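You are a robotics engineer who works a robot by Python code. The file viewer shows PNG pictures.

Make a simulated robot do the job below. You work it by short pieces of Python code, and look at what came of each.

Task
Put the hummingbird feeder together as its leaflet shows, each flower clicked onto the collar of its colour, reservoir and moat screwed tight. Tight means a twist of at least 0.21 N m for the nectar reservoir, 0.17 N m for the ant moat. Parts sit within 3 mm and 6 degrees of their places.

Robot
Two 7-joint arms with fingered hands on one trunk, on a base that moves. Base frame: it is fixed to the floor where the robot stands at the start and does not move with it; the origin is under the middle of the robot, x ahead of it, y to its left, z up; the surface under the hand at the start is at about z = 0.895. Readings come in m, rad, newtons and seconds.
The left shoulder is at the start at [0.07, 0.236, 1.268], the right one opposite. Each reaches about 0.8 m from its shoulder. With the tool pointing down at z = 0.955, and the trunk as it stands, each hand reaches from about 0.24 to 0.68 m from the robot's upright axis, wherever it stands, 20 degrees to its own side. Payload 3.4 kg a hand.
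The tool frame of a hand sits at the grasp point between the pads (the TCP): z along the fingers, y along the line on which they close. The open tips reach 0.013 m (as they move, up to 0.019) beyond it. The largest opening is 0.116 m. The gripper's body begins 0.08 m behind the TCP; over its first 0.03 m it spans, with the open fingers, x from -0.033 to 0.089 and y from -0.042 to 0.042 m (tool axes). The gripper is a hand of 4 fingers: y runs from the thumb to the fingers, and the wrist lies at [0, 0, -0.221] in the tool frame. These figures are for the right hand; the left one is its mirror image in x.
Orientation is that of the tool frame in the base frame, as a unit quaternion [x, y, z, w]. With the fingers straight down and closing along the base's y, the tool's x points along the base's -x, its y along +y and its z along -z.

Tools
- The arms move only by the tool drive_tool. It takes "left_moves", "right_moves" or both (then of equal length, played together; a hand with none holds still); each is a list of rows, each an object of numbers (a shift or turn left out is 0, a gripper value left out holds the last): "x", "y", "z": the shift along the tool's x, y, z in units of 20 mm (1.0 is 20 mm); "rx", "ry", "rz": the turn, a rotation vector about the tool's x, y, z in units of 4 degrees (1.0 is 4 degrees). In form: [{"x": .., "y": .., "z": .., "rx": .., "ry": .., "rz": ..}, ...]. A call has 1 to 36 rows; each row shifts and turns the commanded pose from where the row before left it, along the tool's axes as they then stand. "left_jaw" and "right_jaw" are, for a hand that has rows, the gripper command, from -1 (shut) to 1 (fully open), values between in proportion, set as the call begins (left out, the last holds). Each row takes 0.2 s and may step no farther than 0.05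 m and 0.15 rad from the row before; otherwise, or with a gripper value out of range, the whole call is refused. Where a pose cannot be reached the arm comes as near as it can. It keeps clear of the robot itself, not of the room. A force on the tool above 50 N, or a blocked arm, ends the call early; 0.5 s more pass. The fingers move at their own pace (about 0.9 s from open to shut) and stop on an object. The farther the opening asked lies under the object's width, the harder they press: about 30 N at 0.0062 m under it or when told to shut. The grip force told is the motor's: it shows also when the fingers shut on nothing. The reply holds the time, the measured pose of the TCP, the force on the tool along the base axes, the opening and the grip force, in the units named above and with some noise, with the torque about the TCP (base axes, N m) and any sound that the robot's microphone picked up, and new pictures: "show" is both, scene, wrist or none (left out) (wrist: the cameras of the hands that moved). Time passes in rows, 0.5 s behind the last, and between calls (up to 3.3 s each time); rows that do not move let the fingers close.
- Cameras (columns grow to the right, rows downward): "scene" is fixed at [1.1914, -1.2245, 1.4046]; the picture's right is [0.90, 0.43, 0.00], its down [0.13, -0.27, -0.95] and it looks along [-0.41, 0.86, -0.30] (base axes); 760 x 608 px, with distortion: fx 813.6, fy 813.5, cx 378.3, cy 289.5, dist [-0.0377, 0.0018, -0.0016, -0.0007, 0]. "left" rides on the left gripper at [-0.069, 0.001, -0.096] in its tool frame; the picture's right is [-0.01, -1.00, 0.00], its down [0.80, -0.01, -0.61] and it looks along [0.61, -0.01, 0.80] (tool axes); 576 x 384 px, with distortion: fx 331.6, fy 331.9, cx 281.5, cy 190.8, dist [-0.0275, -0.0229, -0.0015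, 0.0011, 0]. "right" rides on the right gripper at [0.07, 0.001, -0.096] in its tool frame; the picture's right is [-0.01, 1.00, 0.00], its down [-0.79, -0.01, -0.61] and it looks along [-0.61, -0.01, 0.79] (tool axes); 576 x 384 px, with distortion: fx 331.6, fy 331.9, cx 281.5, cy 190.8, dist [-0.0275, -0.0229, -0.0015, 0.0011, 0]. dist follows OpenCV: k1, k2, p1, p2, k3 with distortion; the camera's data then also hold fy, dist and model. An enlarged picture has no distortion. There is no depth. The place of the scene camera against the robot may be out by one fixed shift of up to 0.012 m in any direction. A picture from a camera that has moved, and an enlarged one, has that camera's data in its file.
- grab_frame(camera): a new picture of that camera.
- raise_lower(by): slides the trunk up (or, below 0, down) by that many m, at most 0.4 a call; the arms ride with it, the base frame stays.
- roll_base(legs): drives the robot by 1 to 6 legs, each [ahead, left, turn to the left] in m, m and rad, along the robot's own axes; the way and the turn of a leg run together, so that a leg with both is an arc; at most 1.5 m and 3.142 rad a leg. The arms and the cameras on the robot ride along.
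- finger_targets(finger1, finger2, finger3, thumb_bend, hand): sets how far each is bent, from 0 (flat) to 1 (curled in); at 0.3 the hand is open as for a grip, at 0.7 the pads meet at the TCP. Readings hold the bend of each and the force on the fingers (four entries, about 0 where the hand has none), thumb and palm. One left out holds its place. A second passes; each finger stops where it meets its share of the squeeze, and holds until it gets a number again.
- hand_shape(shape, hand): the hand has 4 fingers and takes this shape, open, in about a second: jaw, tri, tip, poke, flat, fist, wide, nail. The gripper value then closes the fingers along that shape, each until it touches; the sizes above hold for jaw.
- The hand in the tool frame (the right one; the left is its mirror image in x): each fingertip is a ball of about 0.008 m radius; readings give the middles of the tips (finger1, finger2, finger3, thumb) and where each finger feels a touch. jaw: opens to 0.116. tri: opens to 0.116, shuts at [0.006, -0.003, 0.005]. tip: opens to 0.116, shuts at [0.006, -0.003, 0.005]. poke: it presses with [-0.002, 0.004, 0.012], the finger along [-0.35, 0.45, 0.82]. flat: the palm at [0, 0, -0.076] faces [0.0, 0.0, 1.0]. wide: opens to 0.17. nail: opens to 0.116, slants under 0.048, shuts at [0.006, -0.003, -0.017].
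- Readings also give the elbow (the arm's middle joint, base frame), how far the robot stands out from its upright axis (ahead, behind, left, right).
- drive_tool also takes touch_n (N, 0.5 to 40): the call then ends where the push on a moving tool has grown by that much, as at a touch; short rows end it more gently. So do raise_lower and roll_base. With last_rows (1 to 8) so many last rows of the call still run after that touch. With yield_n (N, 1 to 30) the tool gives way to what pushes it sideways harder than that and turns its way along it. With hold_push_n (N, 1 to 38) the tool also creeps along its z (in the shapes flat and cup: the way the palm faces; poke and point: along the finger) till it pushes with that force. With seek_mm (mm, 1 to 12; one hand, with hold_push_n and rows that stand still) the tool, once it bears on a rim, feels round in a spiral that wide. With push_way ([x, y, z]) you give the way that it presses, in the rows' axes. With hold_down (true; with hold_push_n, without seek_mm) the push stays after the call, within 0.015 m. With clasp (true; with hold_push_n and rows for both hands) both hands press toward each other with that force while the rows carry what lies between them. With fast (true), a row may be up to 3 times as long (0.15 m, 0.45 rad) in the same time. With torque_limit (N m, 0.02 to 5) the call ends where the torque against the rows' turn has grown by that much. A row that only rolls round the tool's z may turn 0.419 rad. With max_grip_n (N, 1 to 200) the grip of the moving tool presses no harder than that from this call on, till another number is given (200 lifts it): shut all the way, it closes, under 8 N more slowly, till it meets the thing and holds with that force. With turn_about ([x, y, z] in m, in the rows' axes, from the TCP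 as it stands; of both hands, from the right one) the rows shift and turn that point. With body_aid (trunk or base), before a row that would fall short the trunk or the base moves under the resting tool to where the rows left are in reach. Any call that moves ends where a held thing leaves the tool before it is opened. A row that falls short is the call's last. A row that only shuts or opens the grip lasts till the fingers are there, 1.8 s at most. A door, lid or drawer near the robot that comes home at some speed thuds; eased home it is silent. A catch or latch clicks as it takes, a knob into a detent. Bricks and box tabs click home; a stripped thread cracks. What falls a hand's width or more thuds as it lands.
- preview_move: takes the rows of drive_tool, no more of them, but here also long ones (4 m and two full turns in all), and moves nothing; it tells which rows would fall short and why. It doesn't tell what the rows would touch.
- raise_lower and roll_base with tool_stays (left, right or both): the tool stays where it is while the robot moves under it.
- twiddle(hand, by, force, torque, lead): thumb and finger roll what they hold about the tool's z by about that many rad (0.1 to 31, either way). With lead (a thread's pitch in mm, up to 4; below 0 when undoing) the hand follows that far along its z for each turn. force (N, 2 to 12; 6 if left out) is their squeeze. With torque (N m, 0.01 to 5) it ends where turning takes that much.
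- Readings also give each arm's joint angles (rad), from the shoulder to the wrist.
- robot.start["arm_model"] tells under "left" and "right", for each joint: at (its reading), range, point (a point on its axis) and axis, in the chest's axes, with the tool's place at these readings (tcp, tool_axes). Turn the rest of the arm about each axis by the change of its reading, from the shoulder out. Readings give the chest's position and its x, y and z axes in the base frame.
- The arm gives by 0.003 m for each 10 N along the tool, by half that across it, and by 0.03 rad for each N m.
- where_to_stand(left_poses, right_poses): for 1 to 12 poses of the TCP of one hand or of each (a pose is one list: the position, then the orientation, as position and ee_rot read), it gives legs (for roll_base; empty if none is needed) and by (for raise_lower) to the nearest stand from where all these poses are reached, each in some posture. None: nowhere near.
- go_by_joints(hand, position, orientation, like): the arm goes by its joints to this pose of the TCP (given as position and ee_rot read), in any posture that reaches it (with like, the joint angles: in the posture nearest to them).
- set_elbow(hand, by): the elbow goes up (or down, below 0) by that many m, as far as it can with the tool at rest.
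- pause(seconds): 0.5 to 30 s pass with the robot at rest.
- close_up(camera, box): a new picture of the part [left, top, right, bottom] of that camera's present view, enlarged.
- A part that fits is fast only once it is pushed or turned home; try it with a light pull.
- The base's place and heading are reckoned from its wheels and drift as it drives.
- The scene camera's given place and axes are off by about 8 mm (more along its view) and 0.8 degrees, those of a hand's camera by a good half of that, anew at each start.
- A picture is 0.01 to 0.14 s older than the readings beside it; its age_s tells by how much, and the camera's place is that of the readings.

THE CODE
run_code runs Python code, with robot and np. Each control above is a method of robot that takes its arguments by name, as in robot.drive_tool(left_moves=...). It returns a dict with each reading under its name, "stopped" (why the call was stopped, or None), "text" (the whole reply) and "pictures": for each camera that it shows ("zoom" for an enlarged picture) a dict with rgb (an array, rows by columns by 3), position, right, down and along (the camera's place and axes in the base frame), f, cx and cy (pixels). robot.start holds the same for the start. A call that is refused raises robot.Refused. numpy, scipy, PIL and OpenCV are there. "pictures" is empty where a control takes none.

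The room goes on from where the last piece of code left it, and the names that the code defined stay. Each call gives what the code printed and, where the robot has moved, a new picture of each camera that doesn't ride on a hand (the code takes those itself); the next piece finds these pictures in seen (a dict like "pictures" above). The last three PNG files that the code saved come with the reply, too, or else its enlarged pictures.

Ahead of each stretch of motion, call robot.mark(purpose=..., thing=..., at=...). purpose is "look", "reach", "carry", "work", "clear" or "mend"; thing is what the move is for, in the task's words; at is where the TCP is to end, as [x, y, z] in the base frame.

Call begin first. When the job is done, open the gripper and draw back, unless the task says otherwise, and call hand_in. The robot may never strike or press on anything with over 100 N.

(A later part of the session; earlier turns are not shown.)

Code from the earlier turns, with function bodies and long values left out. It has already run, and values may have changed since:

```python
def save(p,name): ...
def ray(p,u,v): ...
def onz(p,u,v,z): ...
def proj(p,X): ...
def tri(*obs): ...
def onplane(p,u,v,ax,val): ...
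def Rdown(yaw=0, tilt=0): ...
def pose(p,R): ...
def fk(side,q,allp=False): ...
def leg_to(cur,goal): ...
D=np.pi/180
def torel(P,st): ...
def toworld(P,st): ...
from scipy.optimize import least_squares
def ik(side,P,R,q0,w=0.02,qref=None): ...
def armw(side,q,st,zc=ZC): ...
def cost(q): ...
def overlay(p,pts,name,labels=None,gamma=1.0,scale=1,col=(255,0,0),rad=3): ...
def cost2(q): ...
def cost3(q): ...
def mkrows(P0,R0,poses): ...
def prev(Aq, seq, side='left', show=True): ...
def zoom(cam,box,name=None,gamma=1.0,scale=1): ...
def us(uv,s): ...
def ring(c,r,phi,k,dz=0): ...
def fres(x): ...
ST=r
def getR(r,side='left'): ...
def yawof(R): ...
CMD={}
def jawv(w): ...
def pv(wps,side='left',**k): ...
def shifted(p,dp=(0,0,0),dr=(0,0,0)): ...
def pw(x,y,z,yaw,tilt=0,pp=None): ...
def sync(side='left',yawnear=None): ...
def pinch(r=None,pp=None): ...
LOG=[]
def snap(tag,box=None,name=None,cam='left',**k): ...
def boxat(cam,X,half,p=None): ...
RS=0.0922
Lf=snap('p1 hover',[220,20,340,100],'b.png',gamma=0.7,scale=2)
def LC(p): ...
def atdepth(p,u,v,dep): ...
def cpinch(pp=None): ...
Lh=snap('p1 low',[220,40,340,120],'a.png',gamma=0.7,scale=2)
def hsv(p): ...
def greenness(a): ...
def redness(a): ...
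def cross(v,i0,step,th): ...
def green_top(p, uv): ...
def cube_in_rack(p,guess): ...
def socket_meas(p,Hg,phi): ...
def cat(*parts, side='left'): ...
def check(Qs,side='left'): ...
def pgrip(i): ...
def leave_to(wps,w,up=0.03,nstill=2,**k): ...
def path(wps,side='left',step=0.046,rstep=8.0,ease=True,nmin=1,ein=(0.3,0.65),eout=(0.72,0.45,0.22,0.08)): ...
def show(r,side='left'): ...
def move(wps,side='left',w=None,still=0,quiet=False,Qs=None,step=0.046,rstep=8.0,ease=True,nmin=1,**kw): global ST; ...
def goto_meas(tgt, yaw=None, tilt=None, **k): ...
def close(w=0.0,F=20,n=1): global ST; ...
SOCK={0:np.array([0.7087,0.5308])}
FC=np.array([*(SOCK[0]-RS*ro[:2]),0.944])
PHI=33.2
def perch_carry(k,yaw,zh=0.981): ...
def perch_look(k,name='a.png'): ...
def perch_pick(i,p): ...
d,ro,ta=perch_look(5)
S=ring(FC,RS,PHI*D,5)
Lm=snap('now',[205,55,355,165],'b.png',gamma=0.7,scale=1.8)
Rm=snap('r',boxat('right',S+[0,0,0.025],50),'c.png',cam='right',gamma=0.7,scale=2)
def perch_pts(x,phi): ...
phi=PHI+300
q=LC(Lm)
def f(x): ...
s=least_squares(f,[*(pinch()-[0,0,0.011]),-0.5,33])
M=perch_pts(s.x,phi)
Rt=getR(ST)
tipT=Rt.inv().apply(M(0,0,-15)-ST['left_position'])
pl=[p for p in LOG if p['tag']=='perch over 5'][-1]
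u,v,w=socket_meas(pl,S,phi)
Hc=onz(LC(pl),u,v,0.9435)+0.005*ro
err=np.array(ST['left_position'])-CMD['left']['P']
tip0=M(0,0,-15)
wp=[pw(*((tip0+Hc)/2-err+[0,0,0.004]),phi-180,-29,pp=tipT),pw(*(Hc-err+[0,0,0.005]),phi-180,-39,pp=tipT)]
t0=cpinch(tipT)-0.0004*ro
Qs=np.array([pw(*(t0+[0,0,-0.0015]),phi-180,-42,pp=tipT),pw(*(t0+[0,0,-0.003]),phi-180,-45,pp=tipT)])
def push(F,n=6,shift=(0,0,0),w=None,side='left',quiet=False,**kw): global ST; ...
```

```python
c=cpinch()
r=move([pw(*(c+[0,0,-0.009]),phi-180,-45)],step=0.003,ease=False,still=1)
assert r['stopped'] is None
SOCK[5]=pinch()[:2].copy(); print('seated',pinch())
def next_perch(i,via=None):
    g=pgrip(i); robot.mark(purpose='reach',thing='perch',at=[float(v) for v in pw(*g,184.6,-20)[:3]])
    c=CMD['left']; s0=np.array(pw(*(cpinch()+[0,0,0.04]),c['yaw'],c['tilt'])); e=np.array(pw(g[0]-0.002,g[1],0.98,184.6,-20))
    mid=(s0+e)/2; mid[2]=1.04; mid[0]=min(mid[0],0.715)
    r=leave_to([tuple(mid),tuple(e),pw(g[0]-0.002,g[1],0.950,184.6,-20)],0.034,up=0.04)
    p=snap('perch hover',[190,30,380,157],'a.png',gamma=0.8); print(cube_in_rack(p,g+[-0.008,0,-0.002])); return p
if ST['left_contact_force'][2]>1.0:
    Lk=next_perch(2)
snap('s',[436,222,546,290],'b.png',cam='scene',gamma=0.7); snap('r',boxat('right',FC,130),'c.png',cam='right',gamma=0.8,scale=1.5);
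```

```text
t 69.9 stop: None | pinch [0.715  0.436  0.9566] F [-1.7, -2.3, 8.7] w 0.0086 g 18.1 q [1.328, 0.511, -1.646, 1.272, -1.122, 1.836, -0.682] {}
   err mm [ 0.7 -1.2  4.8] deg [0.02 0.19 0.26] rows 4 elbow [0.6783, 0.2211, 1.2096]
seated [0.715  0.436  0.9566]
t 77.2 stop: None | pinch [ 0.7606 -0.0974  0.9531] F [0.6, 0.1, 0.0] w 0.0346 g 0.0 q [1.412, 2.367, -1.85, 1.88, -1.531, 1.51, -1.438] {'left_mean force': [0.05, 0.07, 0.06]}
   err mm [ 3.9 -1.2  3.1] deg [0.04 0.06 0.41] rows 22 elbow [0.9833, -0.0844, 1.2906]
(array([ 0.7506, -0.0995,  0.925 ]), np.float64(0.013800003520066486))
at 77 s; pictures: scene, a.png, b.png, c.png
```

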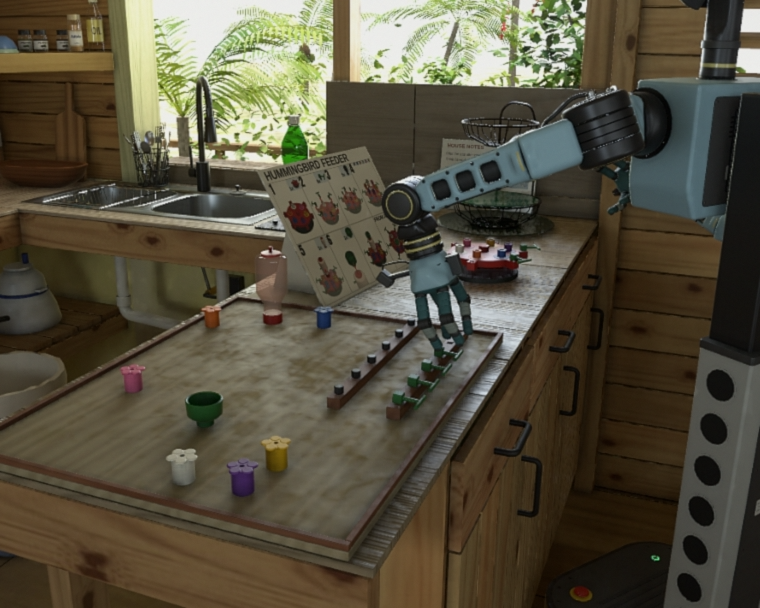

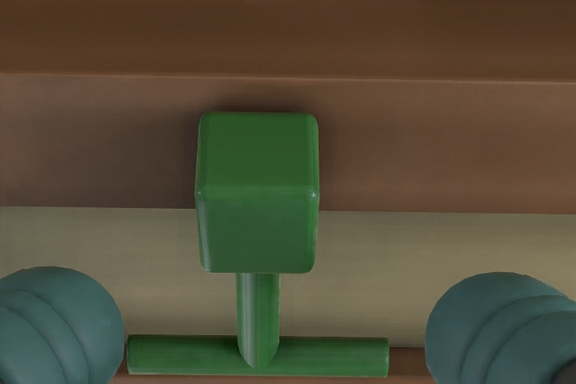

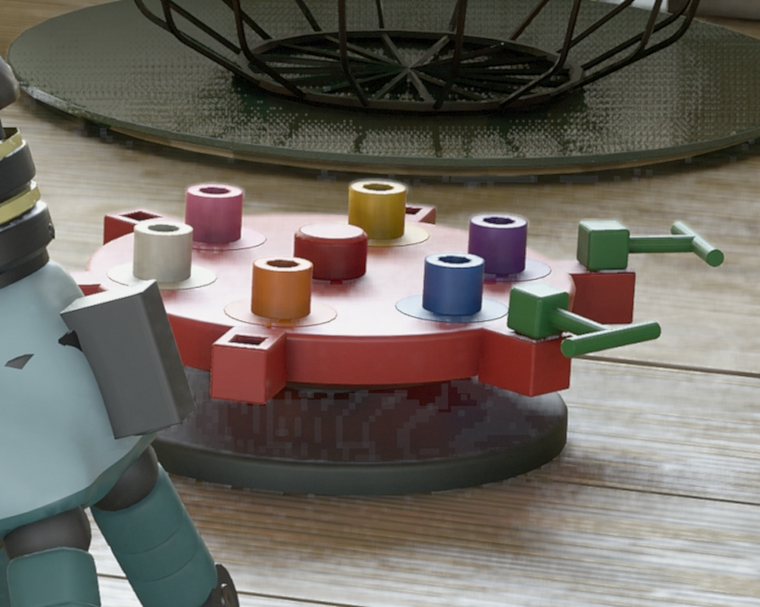

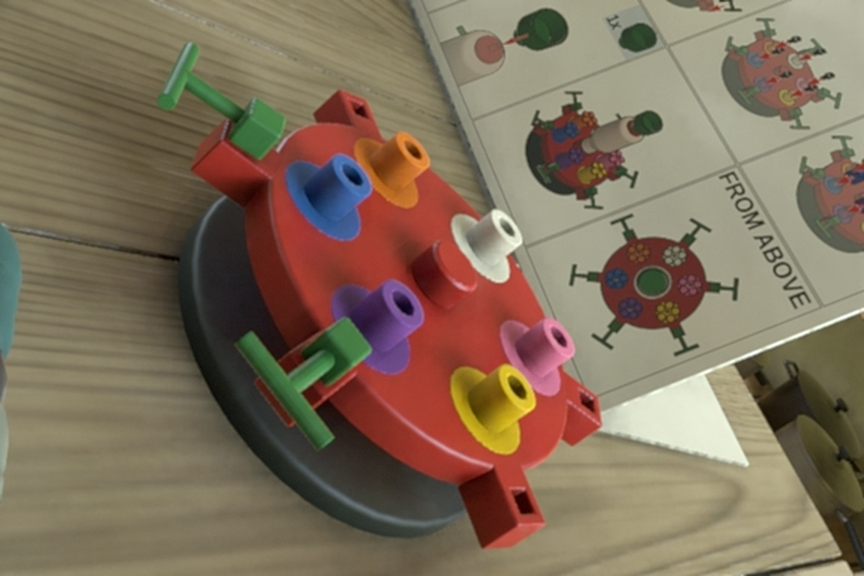

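```python
def resync(side='left'):
    CMD[side]['P']=np.array(ST[side+'_position'])
def socket_meas(p,Hg,phi):
    q=LC(p); a=hsv(p); R_=redness(a); ro=np.array([np.cos(phi*D),np.sin(phi*D),0])
    u,v=proj(q,Hg-0.0105*ro); u,v=int(u),int(max(v,6)); k=p['f']/1592
    th=0.42; br=a[...,0]
    for it in range(2):
        b0=np.median(br[v-3:v+4,u-3:u+4]); vh=np.median([cross(br[:,u+d],v,1,0.6*b0) for d in range(-16,17,4)])
        rows=np.arange(max(int(vh-38*k),0),int(vh-8*k))
        l=np.array([cross(R_[r],u,-1,th) for r in rows]); rr=np.array([cross(R_[r],u,1,th) for r in rows])
        l=np.polyval(np.polyfit(rows,l,1),vh); rr=np.polyval(np.polyfit(rows,rr,1),vh); u=int((l+rr)/2); v=int(max(vh-22*k,4))
    return (l+rr)/2,vh,rr-l
for p,k in ((Lf,0),(Lh,0),(pl,5)):
    u,v,w=socket_meas(p,ring(FC,RS,PHI*D,k),PHI+60*k); X=onz(LC(p),u,v,0.9435); print(u,v,w,X,w*((X-LC(p)['position'])@p['along'])/p['f'])
def perch_look(k,name='a.png'):
    phi=PHI+60*k; S=ring(FC,RS,PHI*D,k); ro=np.array([np.cos(phi*D),np.sin(phi*D),0]); ta=np.array([-ro[1],ro[0],0])
    p=snap('perch over %d'%k,[220,28,340,108],gamma=0.7,scale=1.3); q=LC(p); snap('view',[170,20,390,200],name,gamma=0.7,scale=1.5)
    u,v,w=socket_meas(p,S,phi); X=onz(q,u,v,0.9435); lw=w*((X-q['position'])@q['along'])/p['f']
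    Tg=np.array(ST['left_position'])+getR(ST).apply([-0.031,0.0026,0.022])
    u2,v2,w2=green_top(p,proj(q,Tg)); T=atdepth(q,u2,v2,0.00805*p['f']/w2)+0.0037*ro; X=X+0.005*ro
    d=np.array([(X-T)@ro,(X-T)@ta,(X-T)[2]]); print('hole',X,'lug w %.2f'%(lw*1000),'peg px',np.round([u2,v2,w2],1),'tip-pinch r,z',((T-pinch())@ro*1000).round(1),((T-pinch())[2]*1000).round(1),'d mm',(d*1000).round(2))
    return d,ro,ta
def perch_pick(i,p):
    e,w=cube_in_rack(p,pgrip(i)+[-0.008,0,-0.002]); assert abs(w-0.0137)<0.0006
    g=np.array([e[0]+0.0077,e[1]+0.0012,0.9357]); assert np.linalg.norm(g-pgrip(i))<0.006
    resync(); r=goto_meas(g,step=0.012,still=1); assert r['stopped'] is None and abs(r['left_contact_force'][2])<3.5
    r=close(0.0,20); assert 0.007<r['left_grip_width']<0.012 and r['left_gripper_force']>8
def outer(k):
    S=ring(FC,RS,PHI*D,k)
    snap('s',boxat('scene',S+[0,0,0.01],25),'b.png',cam='scene',gamma=0.7); snap('r',boxat('right',S+[0,0,0.012],40),'c.png',cam='right',gamma=0.7,scale=1.3)
FC=np.array([0.6317,0.4795,0.944])
perch_pick(2,Lk)
r=perch_carry(4,PHI+60,zh=0.978)
d,ro,ta=perch_look(4); outer(4)
```

```text
312.287540473947 71.34675934894355 220.429131371351 [0.7053 0.5257 0.9435] 0.01819011603327271
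296.2418158047156 157.01421709300016 233.44013995963334 [0.7053 0.5286 0.9435] 0.018301237601022004
278.4592050323633 145.55847506853348 226.52020773312321 [0.7094 0.4385 0.9435] 0.018260523850970576
t 77.9 stop: None | pinch [ 0.7594 -0.0978  0.934 ] F [0.2, -0.6, 0.8] w 0.0346 g 0.0 q [1.419, 2.334, -1.902, 1.848, -1.539, 1.464, -1.44] {}
   err mm [ 1.   0.5 -1.7] deg [-0.06 -0.17  0.39] rows 3 elbow [0.9748, -0.0893, 1.2903]
t 79.5 stop: None | pinch [ 0.7593 -0.0976  0.934 ] F [-0.1, 0.2, 1.9] w 0.0096 g 3.3 q [1.419, 2.335, -1.902, 1.85, -1.541, 1.463, -1.44] {'left_mean force': [-0.03, -0.25, 1.48]}
   tips [[-0.0188, 0.0139, 0.0046], [0.0197, 0.0088, 0.0048], [0.0192, -0.012, 0.0051], [-0.0191, -0.015, 0.0047]] [1.6, 0.0, 0.0, 0.1, 0.4, 0.0]
Traceback (most recent call last):
  File "code45", line 33, in <module>
    perch_pick(2,Lk)
    ~~~~~~~~~~^^^^^^
  File "code45", line 28, in perch_pick
    r=close(0.0,20); assert 0.007<r['left_grip_width']<0.012 and r['left_gripper_force']>8
                            ^^^^^^^^^^^^^^^^^^^^^^^^^^^^^^^^^^^^^^^^^^^^^^^^^^^^^^^^^^^^^^
AssertionError
at 80 s; pictures: scene
```

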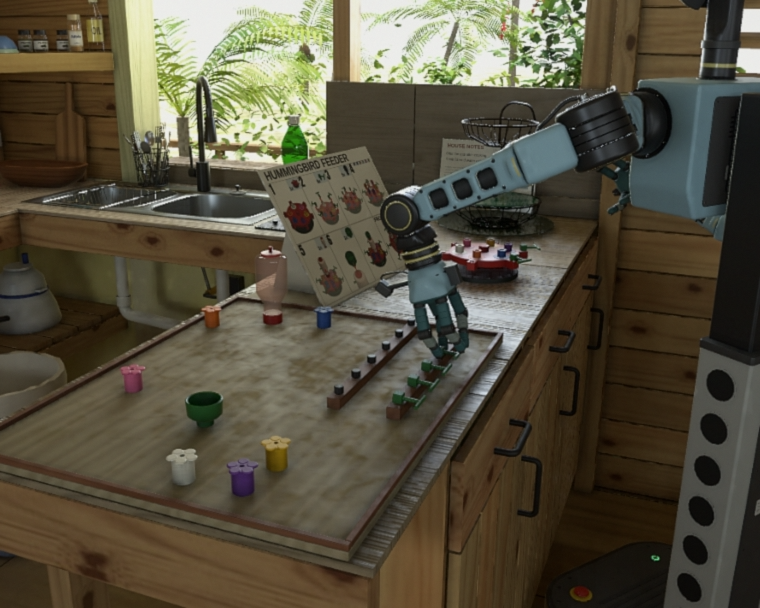

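```python
def close(w=0.0,F=20,n=1,need=None):
    global ST
    need=0.6*F if need is None else need
    r=robot.drive_tool(left_moves=[{}]*n,left_jaw=jawv(w),max_grip_n=F); ST=r; show(r)
    for i in range(4):
        if r['left_gripper_force']>=need: break
        r=robot.drive_tool(left_moves=[{}]); ST=r; show(r)
    print('   tips',r['left_fingertips'],r['left_finger forces']); return r
r=robot.drive_tool(left_moves=[{}]); ST=r; show(r); print(r['left_finger forces'])
snap('grip',[205,70,355,170],'g.png',gamma=0.7,scale=1.3)
if r['left_gripper_force']>10:
    r=perch_carry(4,PHI+60,zh=0.978)
    d,ro,ta=perch_look(4); outer(4)
```

```text
t 80.3 stop: None | pinch [ 0.7594 -0.0979  0.9336] F [0.1, -0.8, -0.3] w 0.0095 g 9.6 q [1.419, 2.335, -1.904, 1.848, -1.539, 1.463, -1.44] {'left_mean force': [0.01, -0.04, 0.59]}
[8.6, 0.0, 0.1, 0.0, 7.8, 0.0]
at 80 s; pictures: scene, g.png
```

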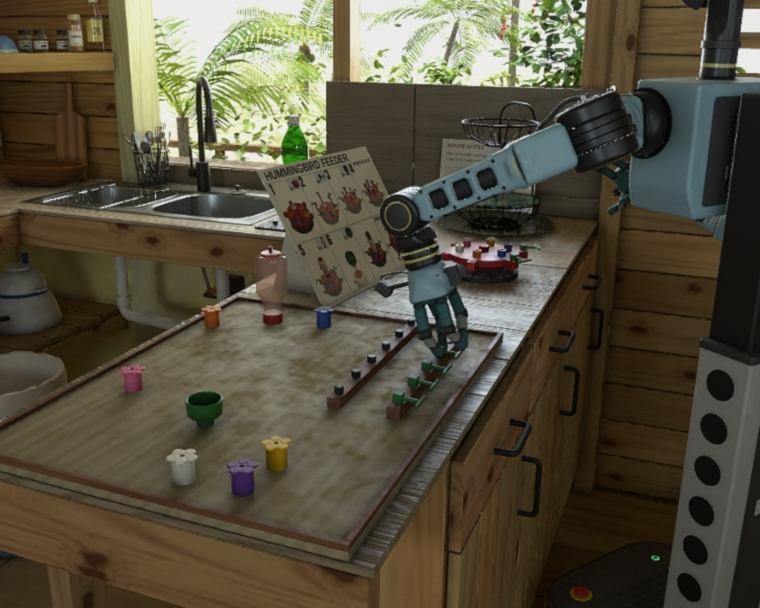

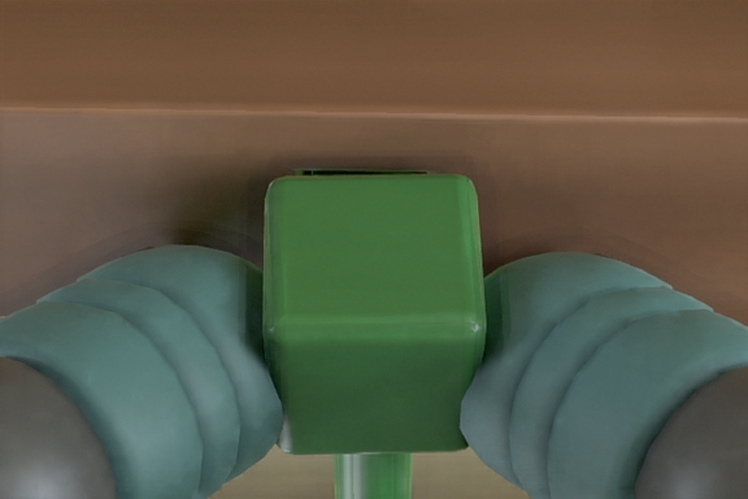

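```python
r=perch_carry(4,PHI+60,zh=0.978)
d,ro,ta=perch_look(4); outer(4)
```

```text
t 85.2 stop: None | pinch [0.6349 0.3877 0.9765] F [0.9, 0.5, 0.0] w 0.0093 g 8.8 q [1.463, 0.785, -1.665, 1.754, -1.674, 1.77, -1.545] {'left_mean force': [0.01, 0.17, 0.04]}
   err mm [-1.8  0.4 -1.4] deg [-0.38  0.25  0.13] rows 20 elbow [0.6757, 0.1509, 1.2444]
hole [0.634  0.3878 0.9435] lug w 18.31 peg px [285.5 255.3 103.1] tip-pinch r,z -1.5 -27.3 d mm [ 1.44  0.27 -5.67]
at 85 s; pictures: scene, a.png, b.png, c.png
```

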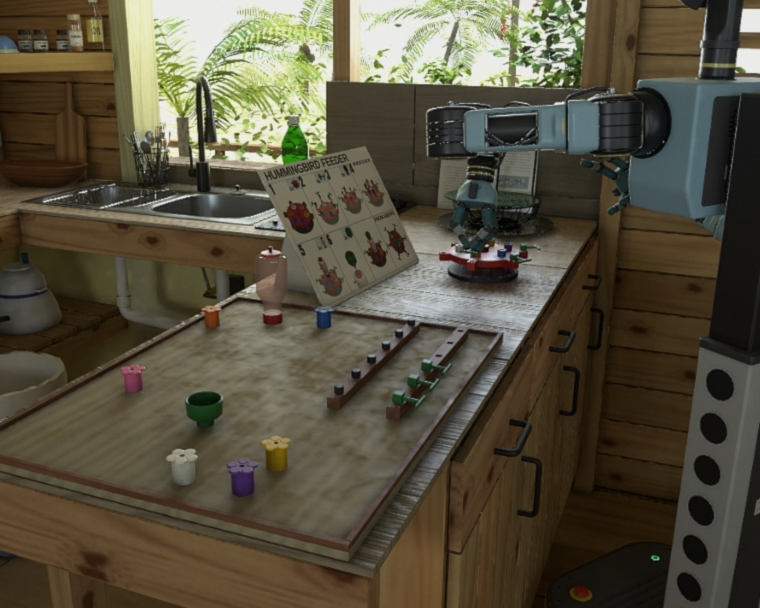

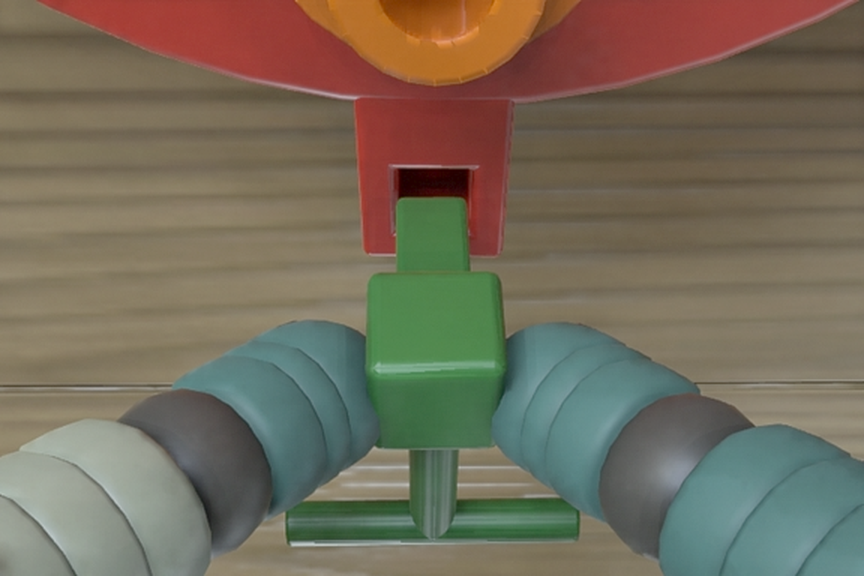

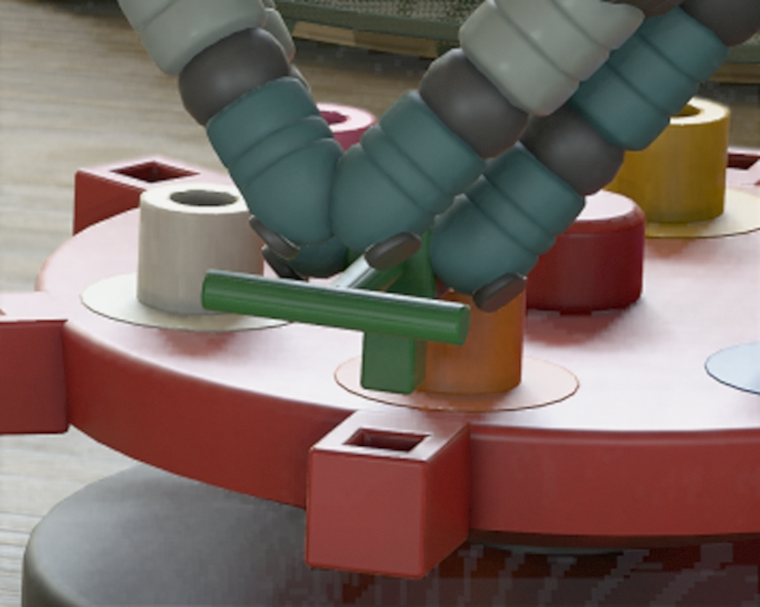

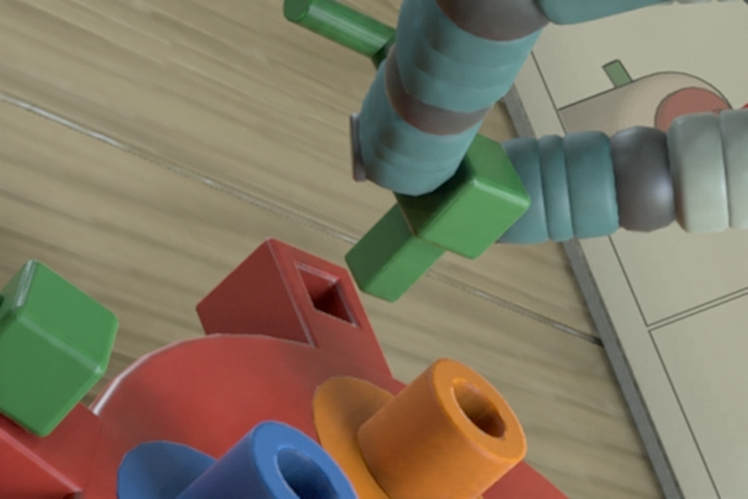

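```python
ZG=0.9336
def perch_look(k,name='a.png'):
    phi=PHI+60*k; S=ring(FC,RS,PHI*D,k); ro=np.array([np.cos(phi*D),np.sin(phi*D),0]); ta=np.array([-ro[1],ro[0],0])
    p=snap('perch over %d'%k,[220,28,340,108],gamma=0.7,scale=1.3); q=LC(p); snap('view',[170,20,390,200],name,gamma=0.7,scale=1.3)
    u,v,w=socket_meas(p,S,phi); X=onz(q,u,v,0.9435); lw=w*((X-q['position'])@q['along'])/p['f']
    Tg=np.array(ST['left_position'])+getR(ST).apply([-0.031,0.0026,0.022])
    u2,v2,w2=green_top(p,proj(q,Tg)); T=onz(q,u2,v2,pinch()[2]-0.0261-0.8*(ZG-0.9349))+0.0037*ro; X=X+0.005*ro
    d=np.array([(X-T)@ro,(X-T)@ta,(X-T)[2]]); ang=((T-pinch())@ro+0.0008)/0.025/D
    print('hole',X,'lug w %.2f'%(lw*1000),'peg px',np.round([u2,v2,w2],1),'lean %.1f'%ang,'d mm',(d*1000).round(2))
    return dict(d=d,ro=ro,ta=ta,tip=getR(ST).inv().apply(T-ST['left_position']),ang=ang,k=k)
def perch_insert(m):
    d=m['d']; t0=cpinch(m['tip'])+d[0]*m['ro']+d[1]*m['ta']; y=CMD['left']['yaw']; tl=-20+0.8*m['ang']
    robot.mark(purpose='work',thing='perch',at=[float(v) for v in pw(*(t0+[0,0,d[2]-0.015]),y,tl,pp=m['tip'])[:3]])
    zs=[d[2]*0.35,d[2]+0.003,d[2]+0.001,d[2]-0.001,d[2]-0.004,d[2]-0.008,d[2]-0.012,d[2]-0.015,d[2]-0.017]
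    Qs=np.array([pw(*(t0+[0,0,z]),y,tl,pp=m['tip']) for z in zs]); z_end=pinch()[2]+d[2]-0.015
    r=move(None,Qs=Qs,touch_n=10)
    if r['stopped']: CMD['left']['P'][2]=r['left_position'][2]
    print('seat error mm',round((pinch()[2]-z_end)*1000,1)); return pinch()[2]-z_end
m=perch_look(4); e=perch_insert(m); outer(4); snap('view',[170,20,390,200],'a.png',gamma=0.7,scale=1.3);
```

```text
hole [0.634  0.3878 0.9435] lug w 18.32 peg px [285.5 255.2 103.1] lean -5.9 d mm [ 3.29  0.26 -7.94]
t 87.6 stop: None | pinch [0.6353 0.3876 0.9548] F [-0.1, -3.9, 8.0] w 0.0097 g 19.8 q [1.428, 0.705, -1.703, 1.656, -1.693, 1.792, -1.553] {}
   err mm [-1.8  1.4  1.5] deg [-0.18  0.01  0.28] rows 9 elbow [0.6731, 0.1683, 1.2365]
seat error mm 1.2
at 88 s; pictures: scene, b.png, c.png, a.png
```

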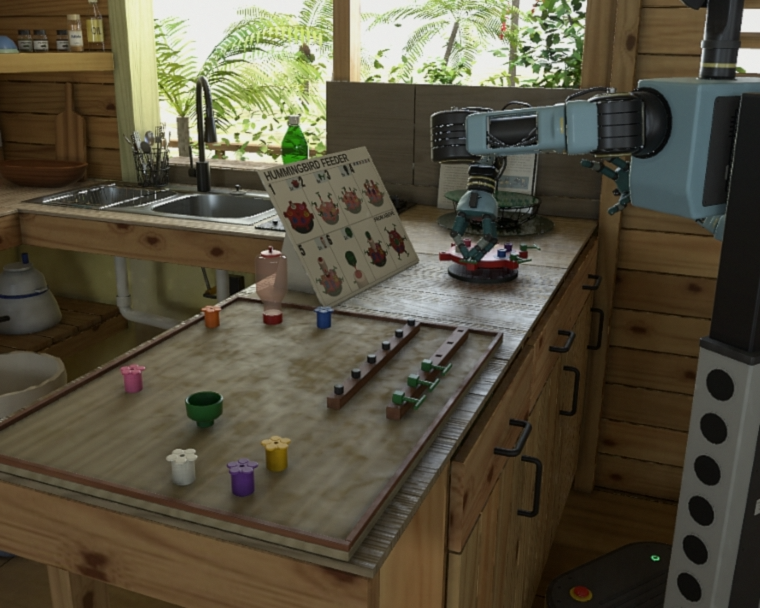

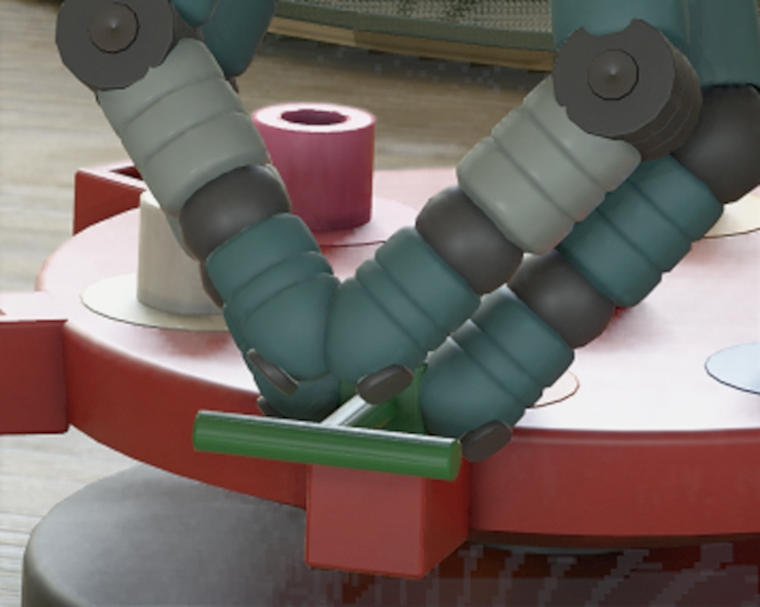

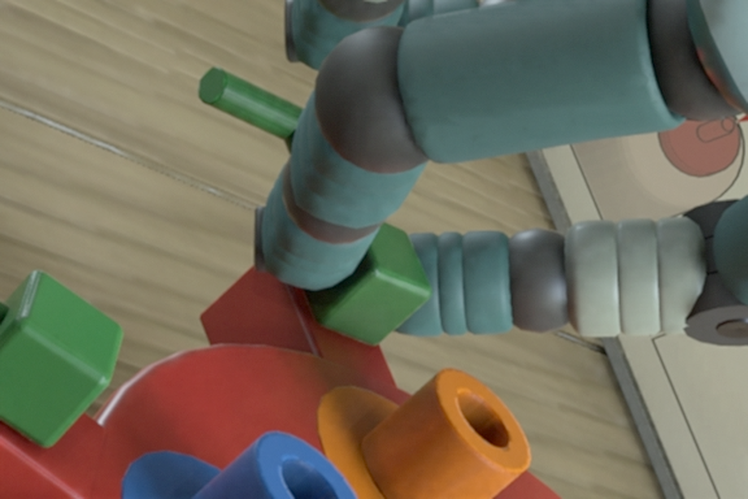

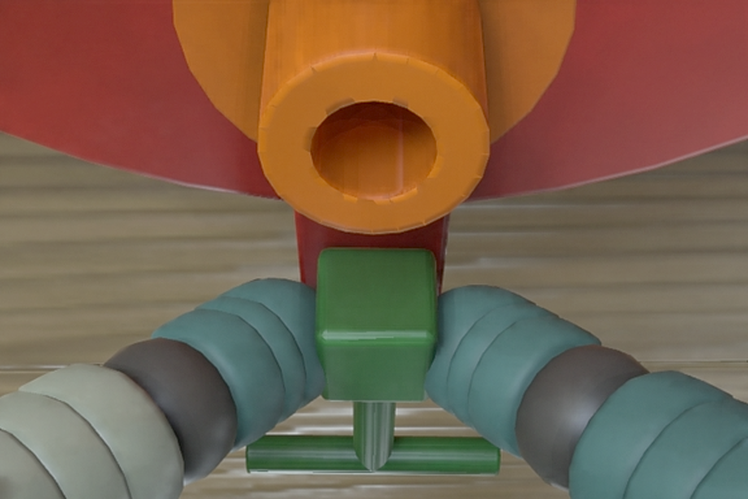

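```python
SOCK[4]=pinch()[:2].copy()
def perch_pick(i,p):
    global ZG
    e,w=cube_in_rack(p,pgrip(i)+[-0.008,0,-0.002]); assert abs(w-0.0137)<0.0006
    g=np.array([e[0]+0.0070,e[1]+0.0010,0.9362]); assert np.linalg.norm(g-pgrip(i))<0.007
    resync(); r=goto_meas(g,step=0.012,still=1); assert r['stopped'] is None and abs(r['left_contact_force'][2])<3.5
    r=close(0.006,200,need=9); assert 0.007<r['left_grip_width']<0.012 and r['left_gripper_force']>8
    ZG=pinch()[2]
Lk=next_perch(3)
perch_pick(3,Lk)
r=perch_carry(3,PHI,zh=0.978)
m=perch_look(3); outer(3)
```

```text
t 93.4 stop: None | pinch [ 0.7609 -0.156   0.9483] F [-0.3, 0.2, 0.2] w 0.033 g 0.0 q [1.367, 2.325, -1.857, 1.655, -1.485, 1.475, -1.639] {'left_mean force': [-0.3, -0.33, -0.57]}
   err mm [-0.7  0.8 -1.7] deg [-0.04 -0.06  0.28] rows 22 elbow [0.9687, -0.0902, 1.2988]
(array([ 0.7555, -0.1615,  0.925 ]), np.float64(0.013620155277540338))
t 94.6 stop: None | pinch [ 0.7622 -0.1612  0.9388] F [0.5, 1.0, -0.4] w 0.033 g 0.1 q [1.375, 2.309, -1.895, 1.628, -1.487, 1.445, -1.651] {}
   err mm [-0.3 -0.7  2.6] deg [-0.04 -0.06  0.28] rows 3 elbow [0.967, -0.0894, 1.294]
t 96.7 stop: None | pinch [ 0.7619 -0.161   0.9389] F [-0.4, -1.3, 0.3] w 0.0114 g 25.8 q [1.375, 2.309, -1.894, 1.63, -1.487, 1.445, -1.649] {'left_mean force': [-0.04, 0.06, 0.02]}
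   tips [[-0.019, 0.0113, 0.0043], [0.0186, 0.0057, 0.0008], [0.0183, -0.0039, 0.001], [-0.0179, -0.0115, 0.0029]] [24.1, 0.0, 0.0, 0.1, 23.2, 0.0]
t 103.0 stop: None | pinch [0.5534 0.4284 0.9769] F [-0.5, -0.9, -0.2] w 0.0113 g 23.7 q [1.34, 0.719, -1.489, 1.597, -2.061, 1.658, -2.7] {'left_mean force': [-0.33, 0.1, -0.06]}
   err mm [-1.1 -0.6 -1.1] deg [-0.12 -0.09  0.09] rows 28 elbow [0.6755, 0.1656, 1.2192]
hole [0.5503 0.4285 0.9435] lug w 18.02 peg px [299.5 254.4 103.1] lean 7.8 d mm [-0.1  -2.03 -4.11]
at 103 s; pictures: scene, a.png, b.png, c.png
```

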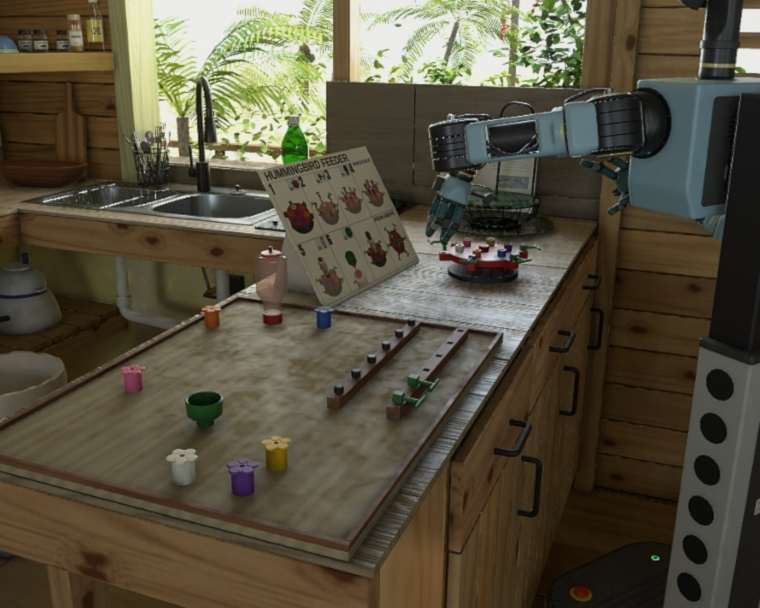

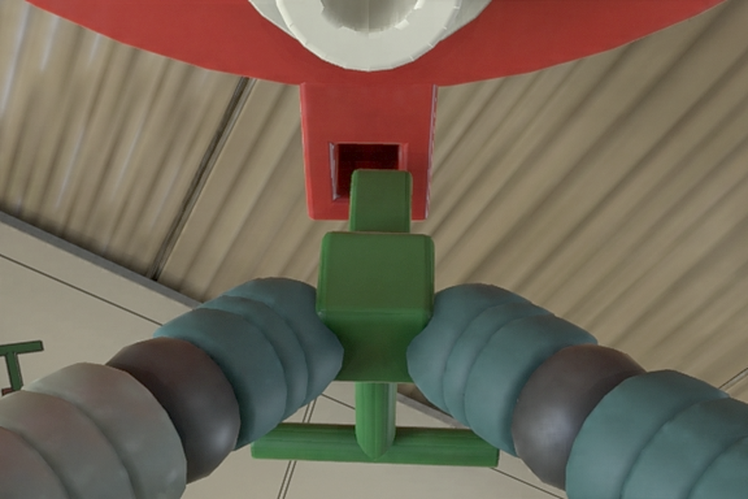

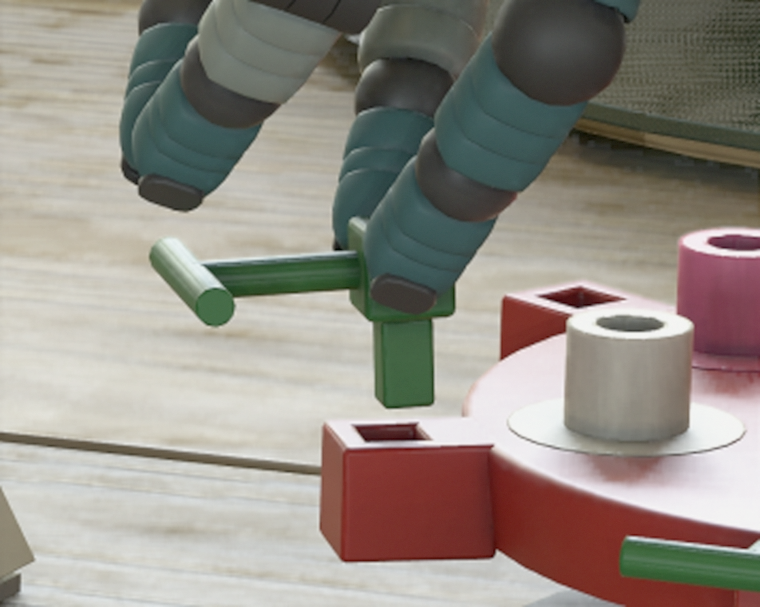

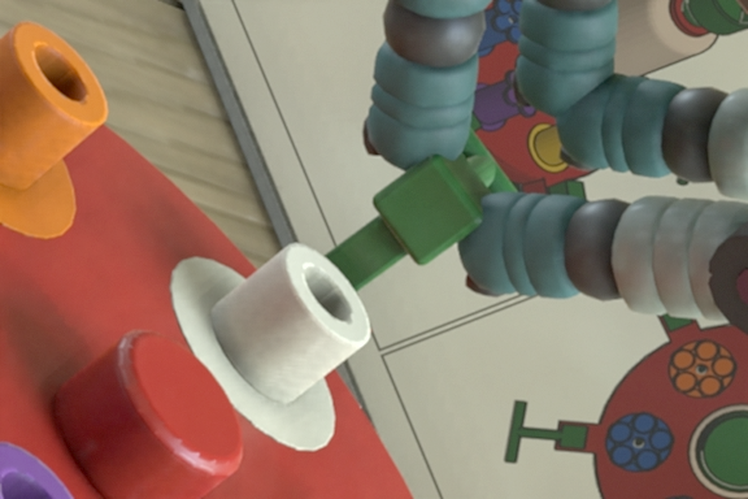

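```python
m['d']=np.array([0.0013,-0.0020,-0.0054]); m['ang']=-2.0
e=perch_insert(m); outer(3); snap('view',[170,20,390,200],'a.png',gamma=0.7,scale=1.3);
```

```text
t 105.2 stop: None | pinch [0.551  0.4307 0.9584] F [0.1, -1.6, 6.6] w 0.0114 g 25.9 q [1.314, 0.698, -1.518, 1.573, -2.105, 1.625, -2.681] {}
   err mm [-2.   0.2  2.8] deg [ 0.03 -0.17  0.18] rows 9 elbow [0.6745, 0.1681, 1.2153]
seat error mm 1.9
at 105 s; pictures: scene, b.png, c.png, a.png
```

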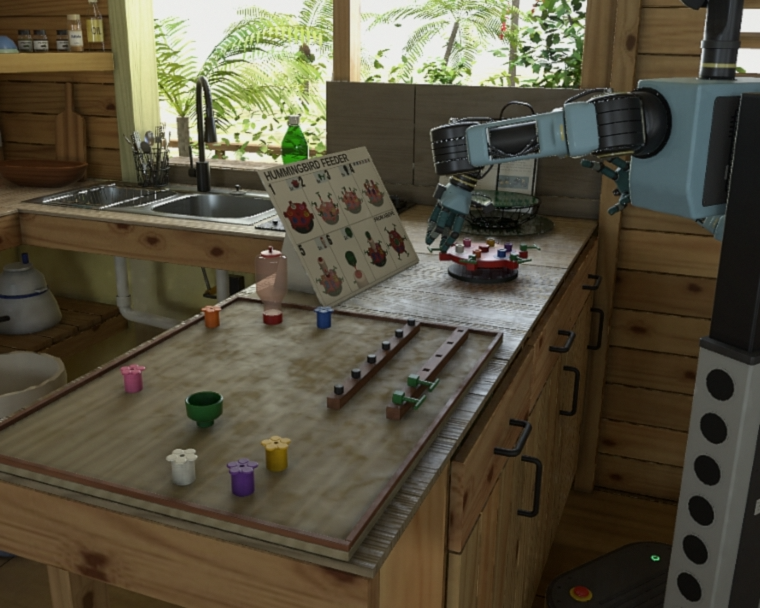

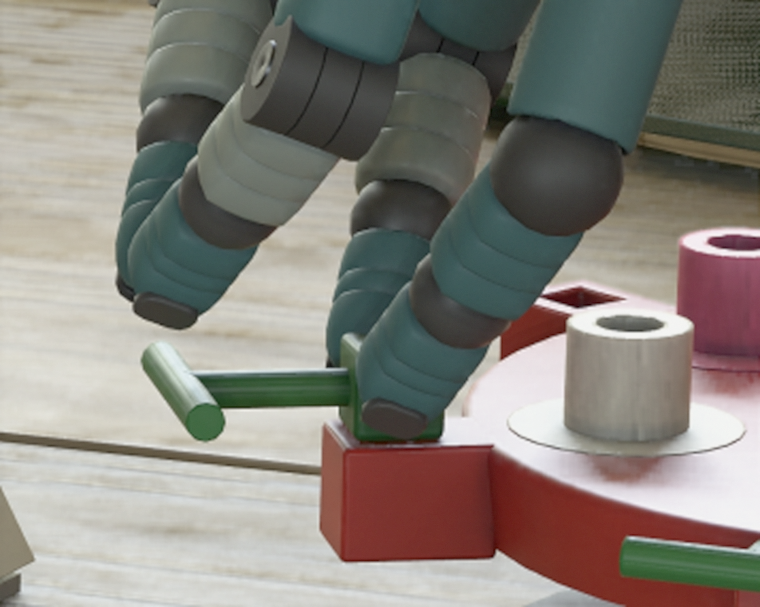

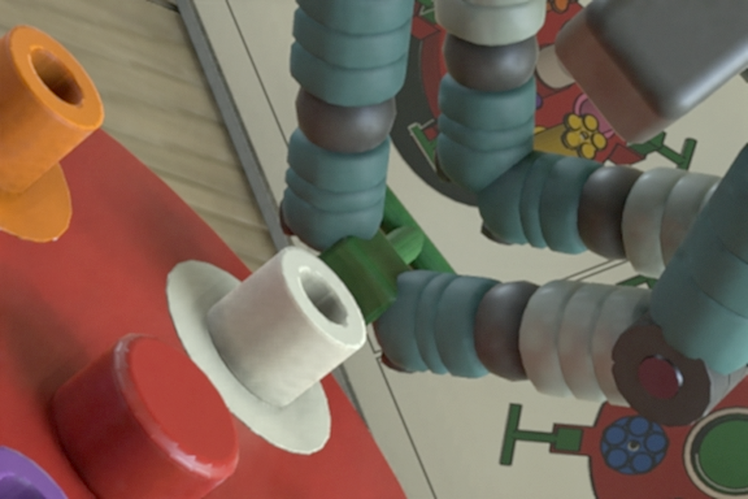

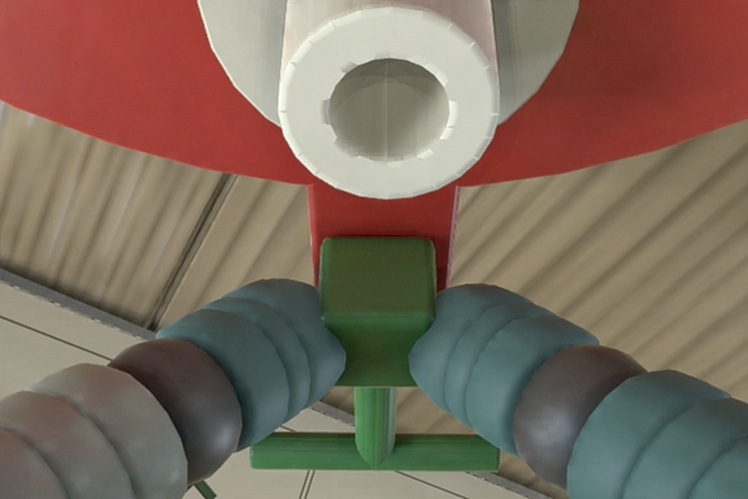

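```python
SOCK[3]=pinch()[:2].copy()
def grip_at(g,w,F,need,tol=0.0012):
    # last correction rides on the closing call
    global ST
    e=np.asarray(g)-pinch()
    if np.linalg.norm(e)>tol:
        r=goto_meas(g,still=0,quiet=True)
    return close(w,F,need=need)
def perch_pick(i,p):
    global ZG
    e,w=cube_in_rack(p,pgrip(i)+[-0.008,0,-0.002]); assert abs(w-0.0137)<0.0006
    g=np.array([e[0]+0.0070,e[1]+0.0010,0.9357]); assert np.linalg.norm(g-pgrip(i))<0.007
    resync(); r=goto_meas(g,step=0.012,still=1); assert r['stopped'] is None and abs(r['left_contact_force'][2])<4.5
    r=grip_at(g,0.006,200,9,tol=0.002); assert 0.007<r['left_grip_width']<0.013 and r['left_gripper_force']>8
    ZG=pinch()[2]
def next_perch(i):
    g=pgrip(i); robot.mark(purpose='reach',thing='perch',at=[float(v) for v in pw(*g,184.6,-20)[:3]])
    c=CMD['left']; s0=np.array(pw(*(cpinch()+[0,0,0.04]),c['yaw'],c['tilt'])); e=np.array(pw(g[0]-0.002,g[1]-0.002,0.98,184.6,-20))
    mid=(s0+e)/2; mid[2]=1.04; mid[0]=min(mid[0],0.715)
    r=leave_to([tuple(mid),tuple(e),pw(g[0]-0.002,g[1]-0.002,0.949,184.6,-20)],0.034,up=0.04)
    p=snap('perch hover',[190,30,380,157],'a.png',gamma=0.8); print(cube_in_rack(p,g+[-0.008,0,-0.002])); return p
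def perch_look(k,name='a.png'):
    phi=PHI+60*k; S=ring(FC,RS,PHI*D,k); ro=np.array([np.cos(phi*D),np.sin(phi*D),0]); ta=np.array([-ro[1],ro[0],0])
    p=snap('perch over %d'%k,[220,28,340,108],gamma=0.7,scale=1.3); q=LC(p); snap('view',[170,20,390,200],name,gamma=0.7,scale=1.3)
    u,v,w=socket_meas(p,S,phi); X=onz(q,u,v,0.9435); lw=w*((X-q['position'])@q['along'])/p['f']
    X=0.6*X+0.4*atdepth(q,u,v,0.01825*p['f']/w)
    Tg=np.array(ST['left_position'])+getR(ST).apply([-0.031,0.0026,0.022])
    u2,v2,w2=green_top(p,proj(q,Tg)); T=onz(q,u2,v2,pinch()[2]-0.0261-0.55*(ZG-0.9349))+0.0037*ro; X=X+0.005*ro
    d=np.array([(X-T)@ro,(X-T)@ta,(X-T)[2]]); ang=((T-pinch())@ro+0.0002)/0.025/D
    print('hole',X,'lug w %.2f'%(lw*1000),'peg px',np.round([u2,v2,w2],1),'lean %.1f'%ang,'d mm',(d*1000).round(2))
    return dict(d=d,ro=ro,ta=ta,tip=getR(ST).inv().apply(T-ST['left_position']),ang=ang,k=k)
FC=np.array([0.6312,0.4795,0.944])
Lk=next_perch(4)
perch_pick(4,Lk)
r=perch_carry(1,PHI+240,zh=0.978)
m=perch_look(1); outer(1)
```

```text
t 113.5 stop: None | pinch [ 0.7662 -0.2198  0.9502] F [-0.4, -0.1, -0.4] w 0.032 g 0.1 q [1.426, 2.272, -1.892, 1.379, -1.492, 1.503, -1.854] {'left_mean force': [0.22, 0.01, -0.11]}
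   err mm [-0.3 -0.5  1.2] deg [-0.09 -0.17 -0.08] rows 29 elbow [0.958, -0.0883, 1.2861]
(array([ 0.7604, -0.2238,  0.925 ]), np.float64(0.013797048898746007))
t 114.3 stop: None | pinch [ 0.7664 -0.2229  0.9362] F [-0.1, 0.7, -0.5] w 0.032 g 0.0 q [1.445, 2.25, -1.943, 1.347, -1.487, 1.468, -1.864] {}
   err mm [-1.  -0.1  0.6] deg [ 0.03 -0.28 -0.06] rows 3 elbow [0.953, -0.0896, 1.2809]
t 115.5 stop: None | pinch [ 0.766  -0.2231  0.9364] F [1.2, -0.5, -0.1] w 0.0101 g 19.4 q [1.445, 2.248, -1.943, 1.346, -1.487, 1.468, -1.866] {'left_mean force': [0.1, -0.09, 0.05]}
   tips [[-0.0184, 0.0126, 0.0039], [0.0193, 0.005, 0.0011], [0.0191, -0.0051, 0.0008], [-0.0182, -0.0108, 0.0042]] [16.3, 0.0, 0.0, 0.0, 16.2, 0.1]
t 121.8 stop: None | pinch [0.6244 0.5724 0.9755] F [-1.1, 0.7, 0.8] w 0.0096 g 17.1 q [1.353, 0.552, -1.497, 1.511, -1.756, 1.173, 1.571] {'left_mean force': [0.13, 0.1, -0.26]}
   err mm [-1.7  0.9 -2.6] deg [-0.36  0.15  0.12] rows 27 elbow [0.6745, 0.2117, 1.2192]
hole [0.6271 0.5764 0.9407] lug w 17.13 peg px [288.  269.  100.8] lean 4.6 d mm [ 2.06 -0.74 -7.87]
at 122 s; pictures: scene, a.png, b.png, c.png
```

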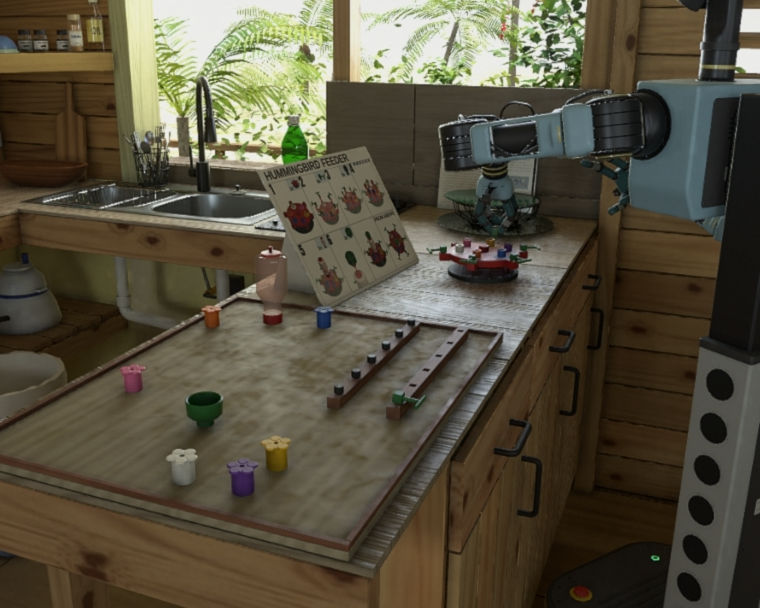

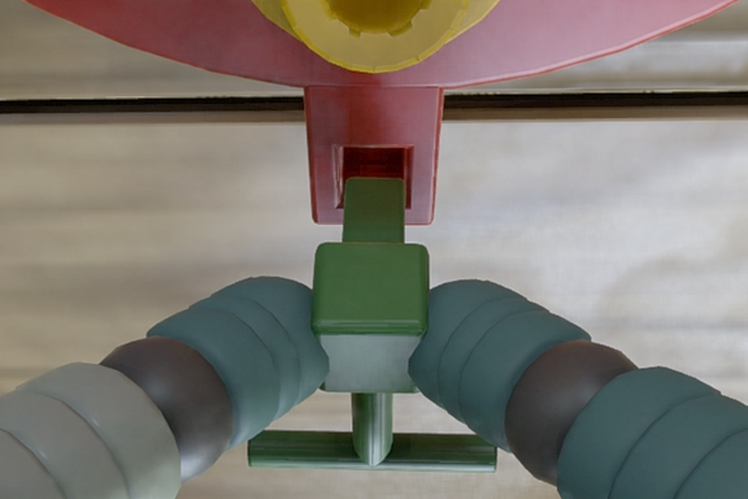

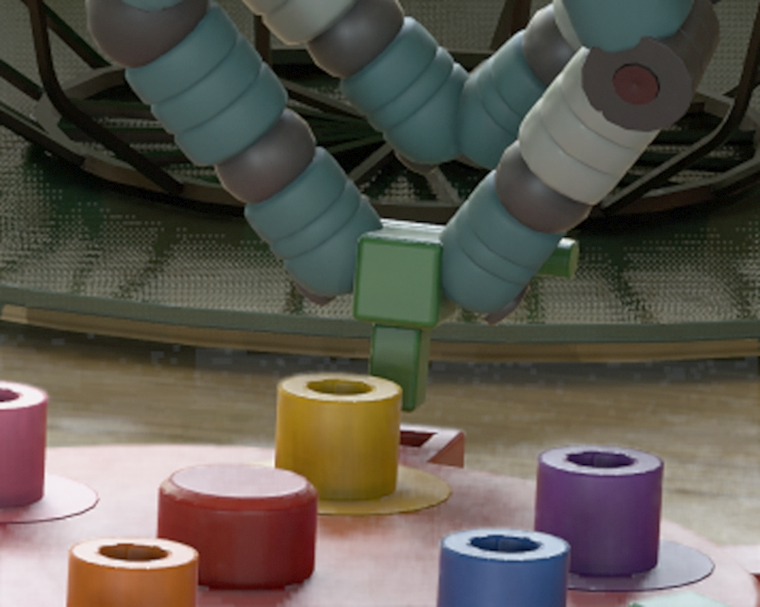

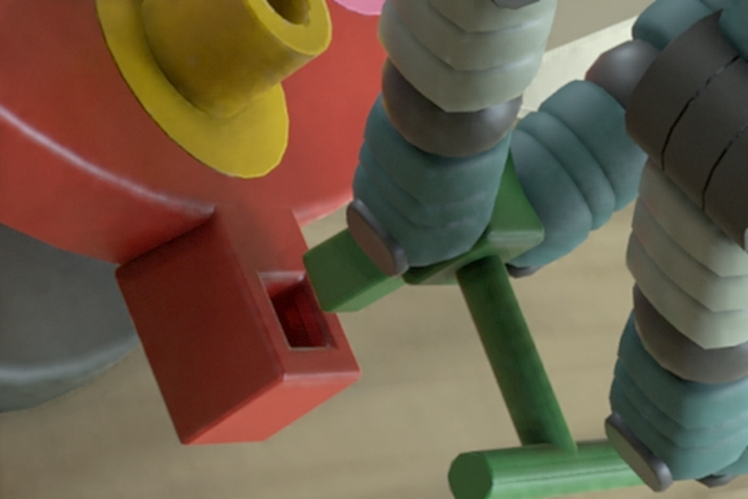

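```python
m['d']=np.array([0.0001,-0.0007,-0.0051]); m['ang']=1.0
e=perch_insert(m); outer(1); snap('view',[170,20,390,200],'a.png',gamma=0.7,scale=1.3);
```

```text
t 124.2 stop: None | pinch [0.6256 0.5723 0.9565] F [-0.7, -0.5, 5.4] w 0.0099 g 19.7 q [1.323, 0.534, -1.513, 1.48, -1.773, 1.148, 1.56] {}
   err mm [-1.1  0.3  0.5] deg [-0.22  0.01  0.09] rows 9 elbow [0.6743, 0.2146, 1.2095]
seat error mm 1.1
at 124 s; pictures: scene, b.png, c.png, a.png
```

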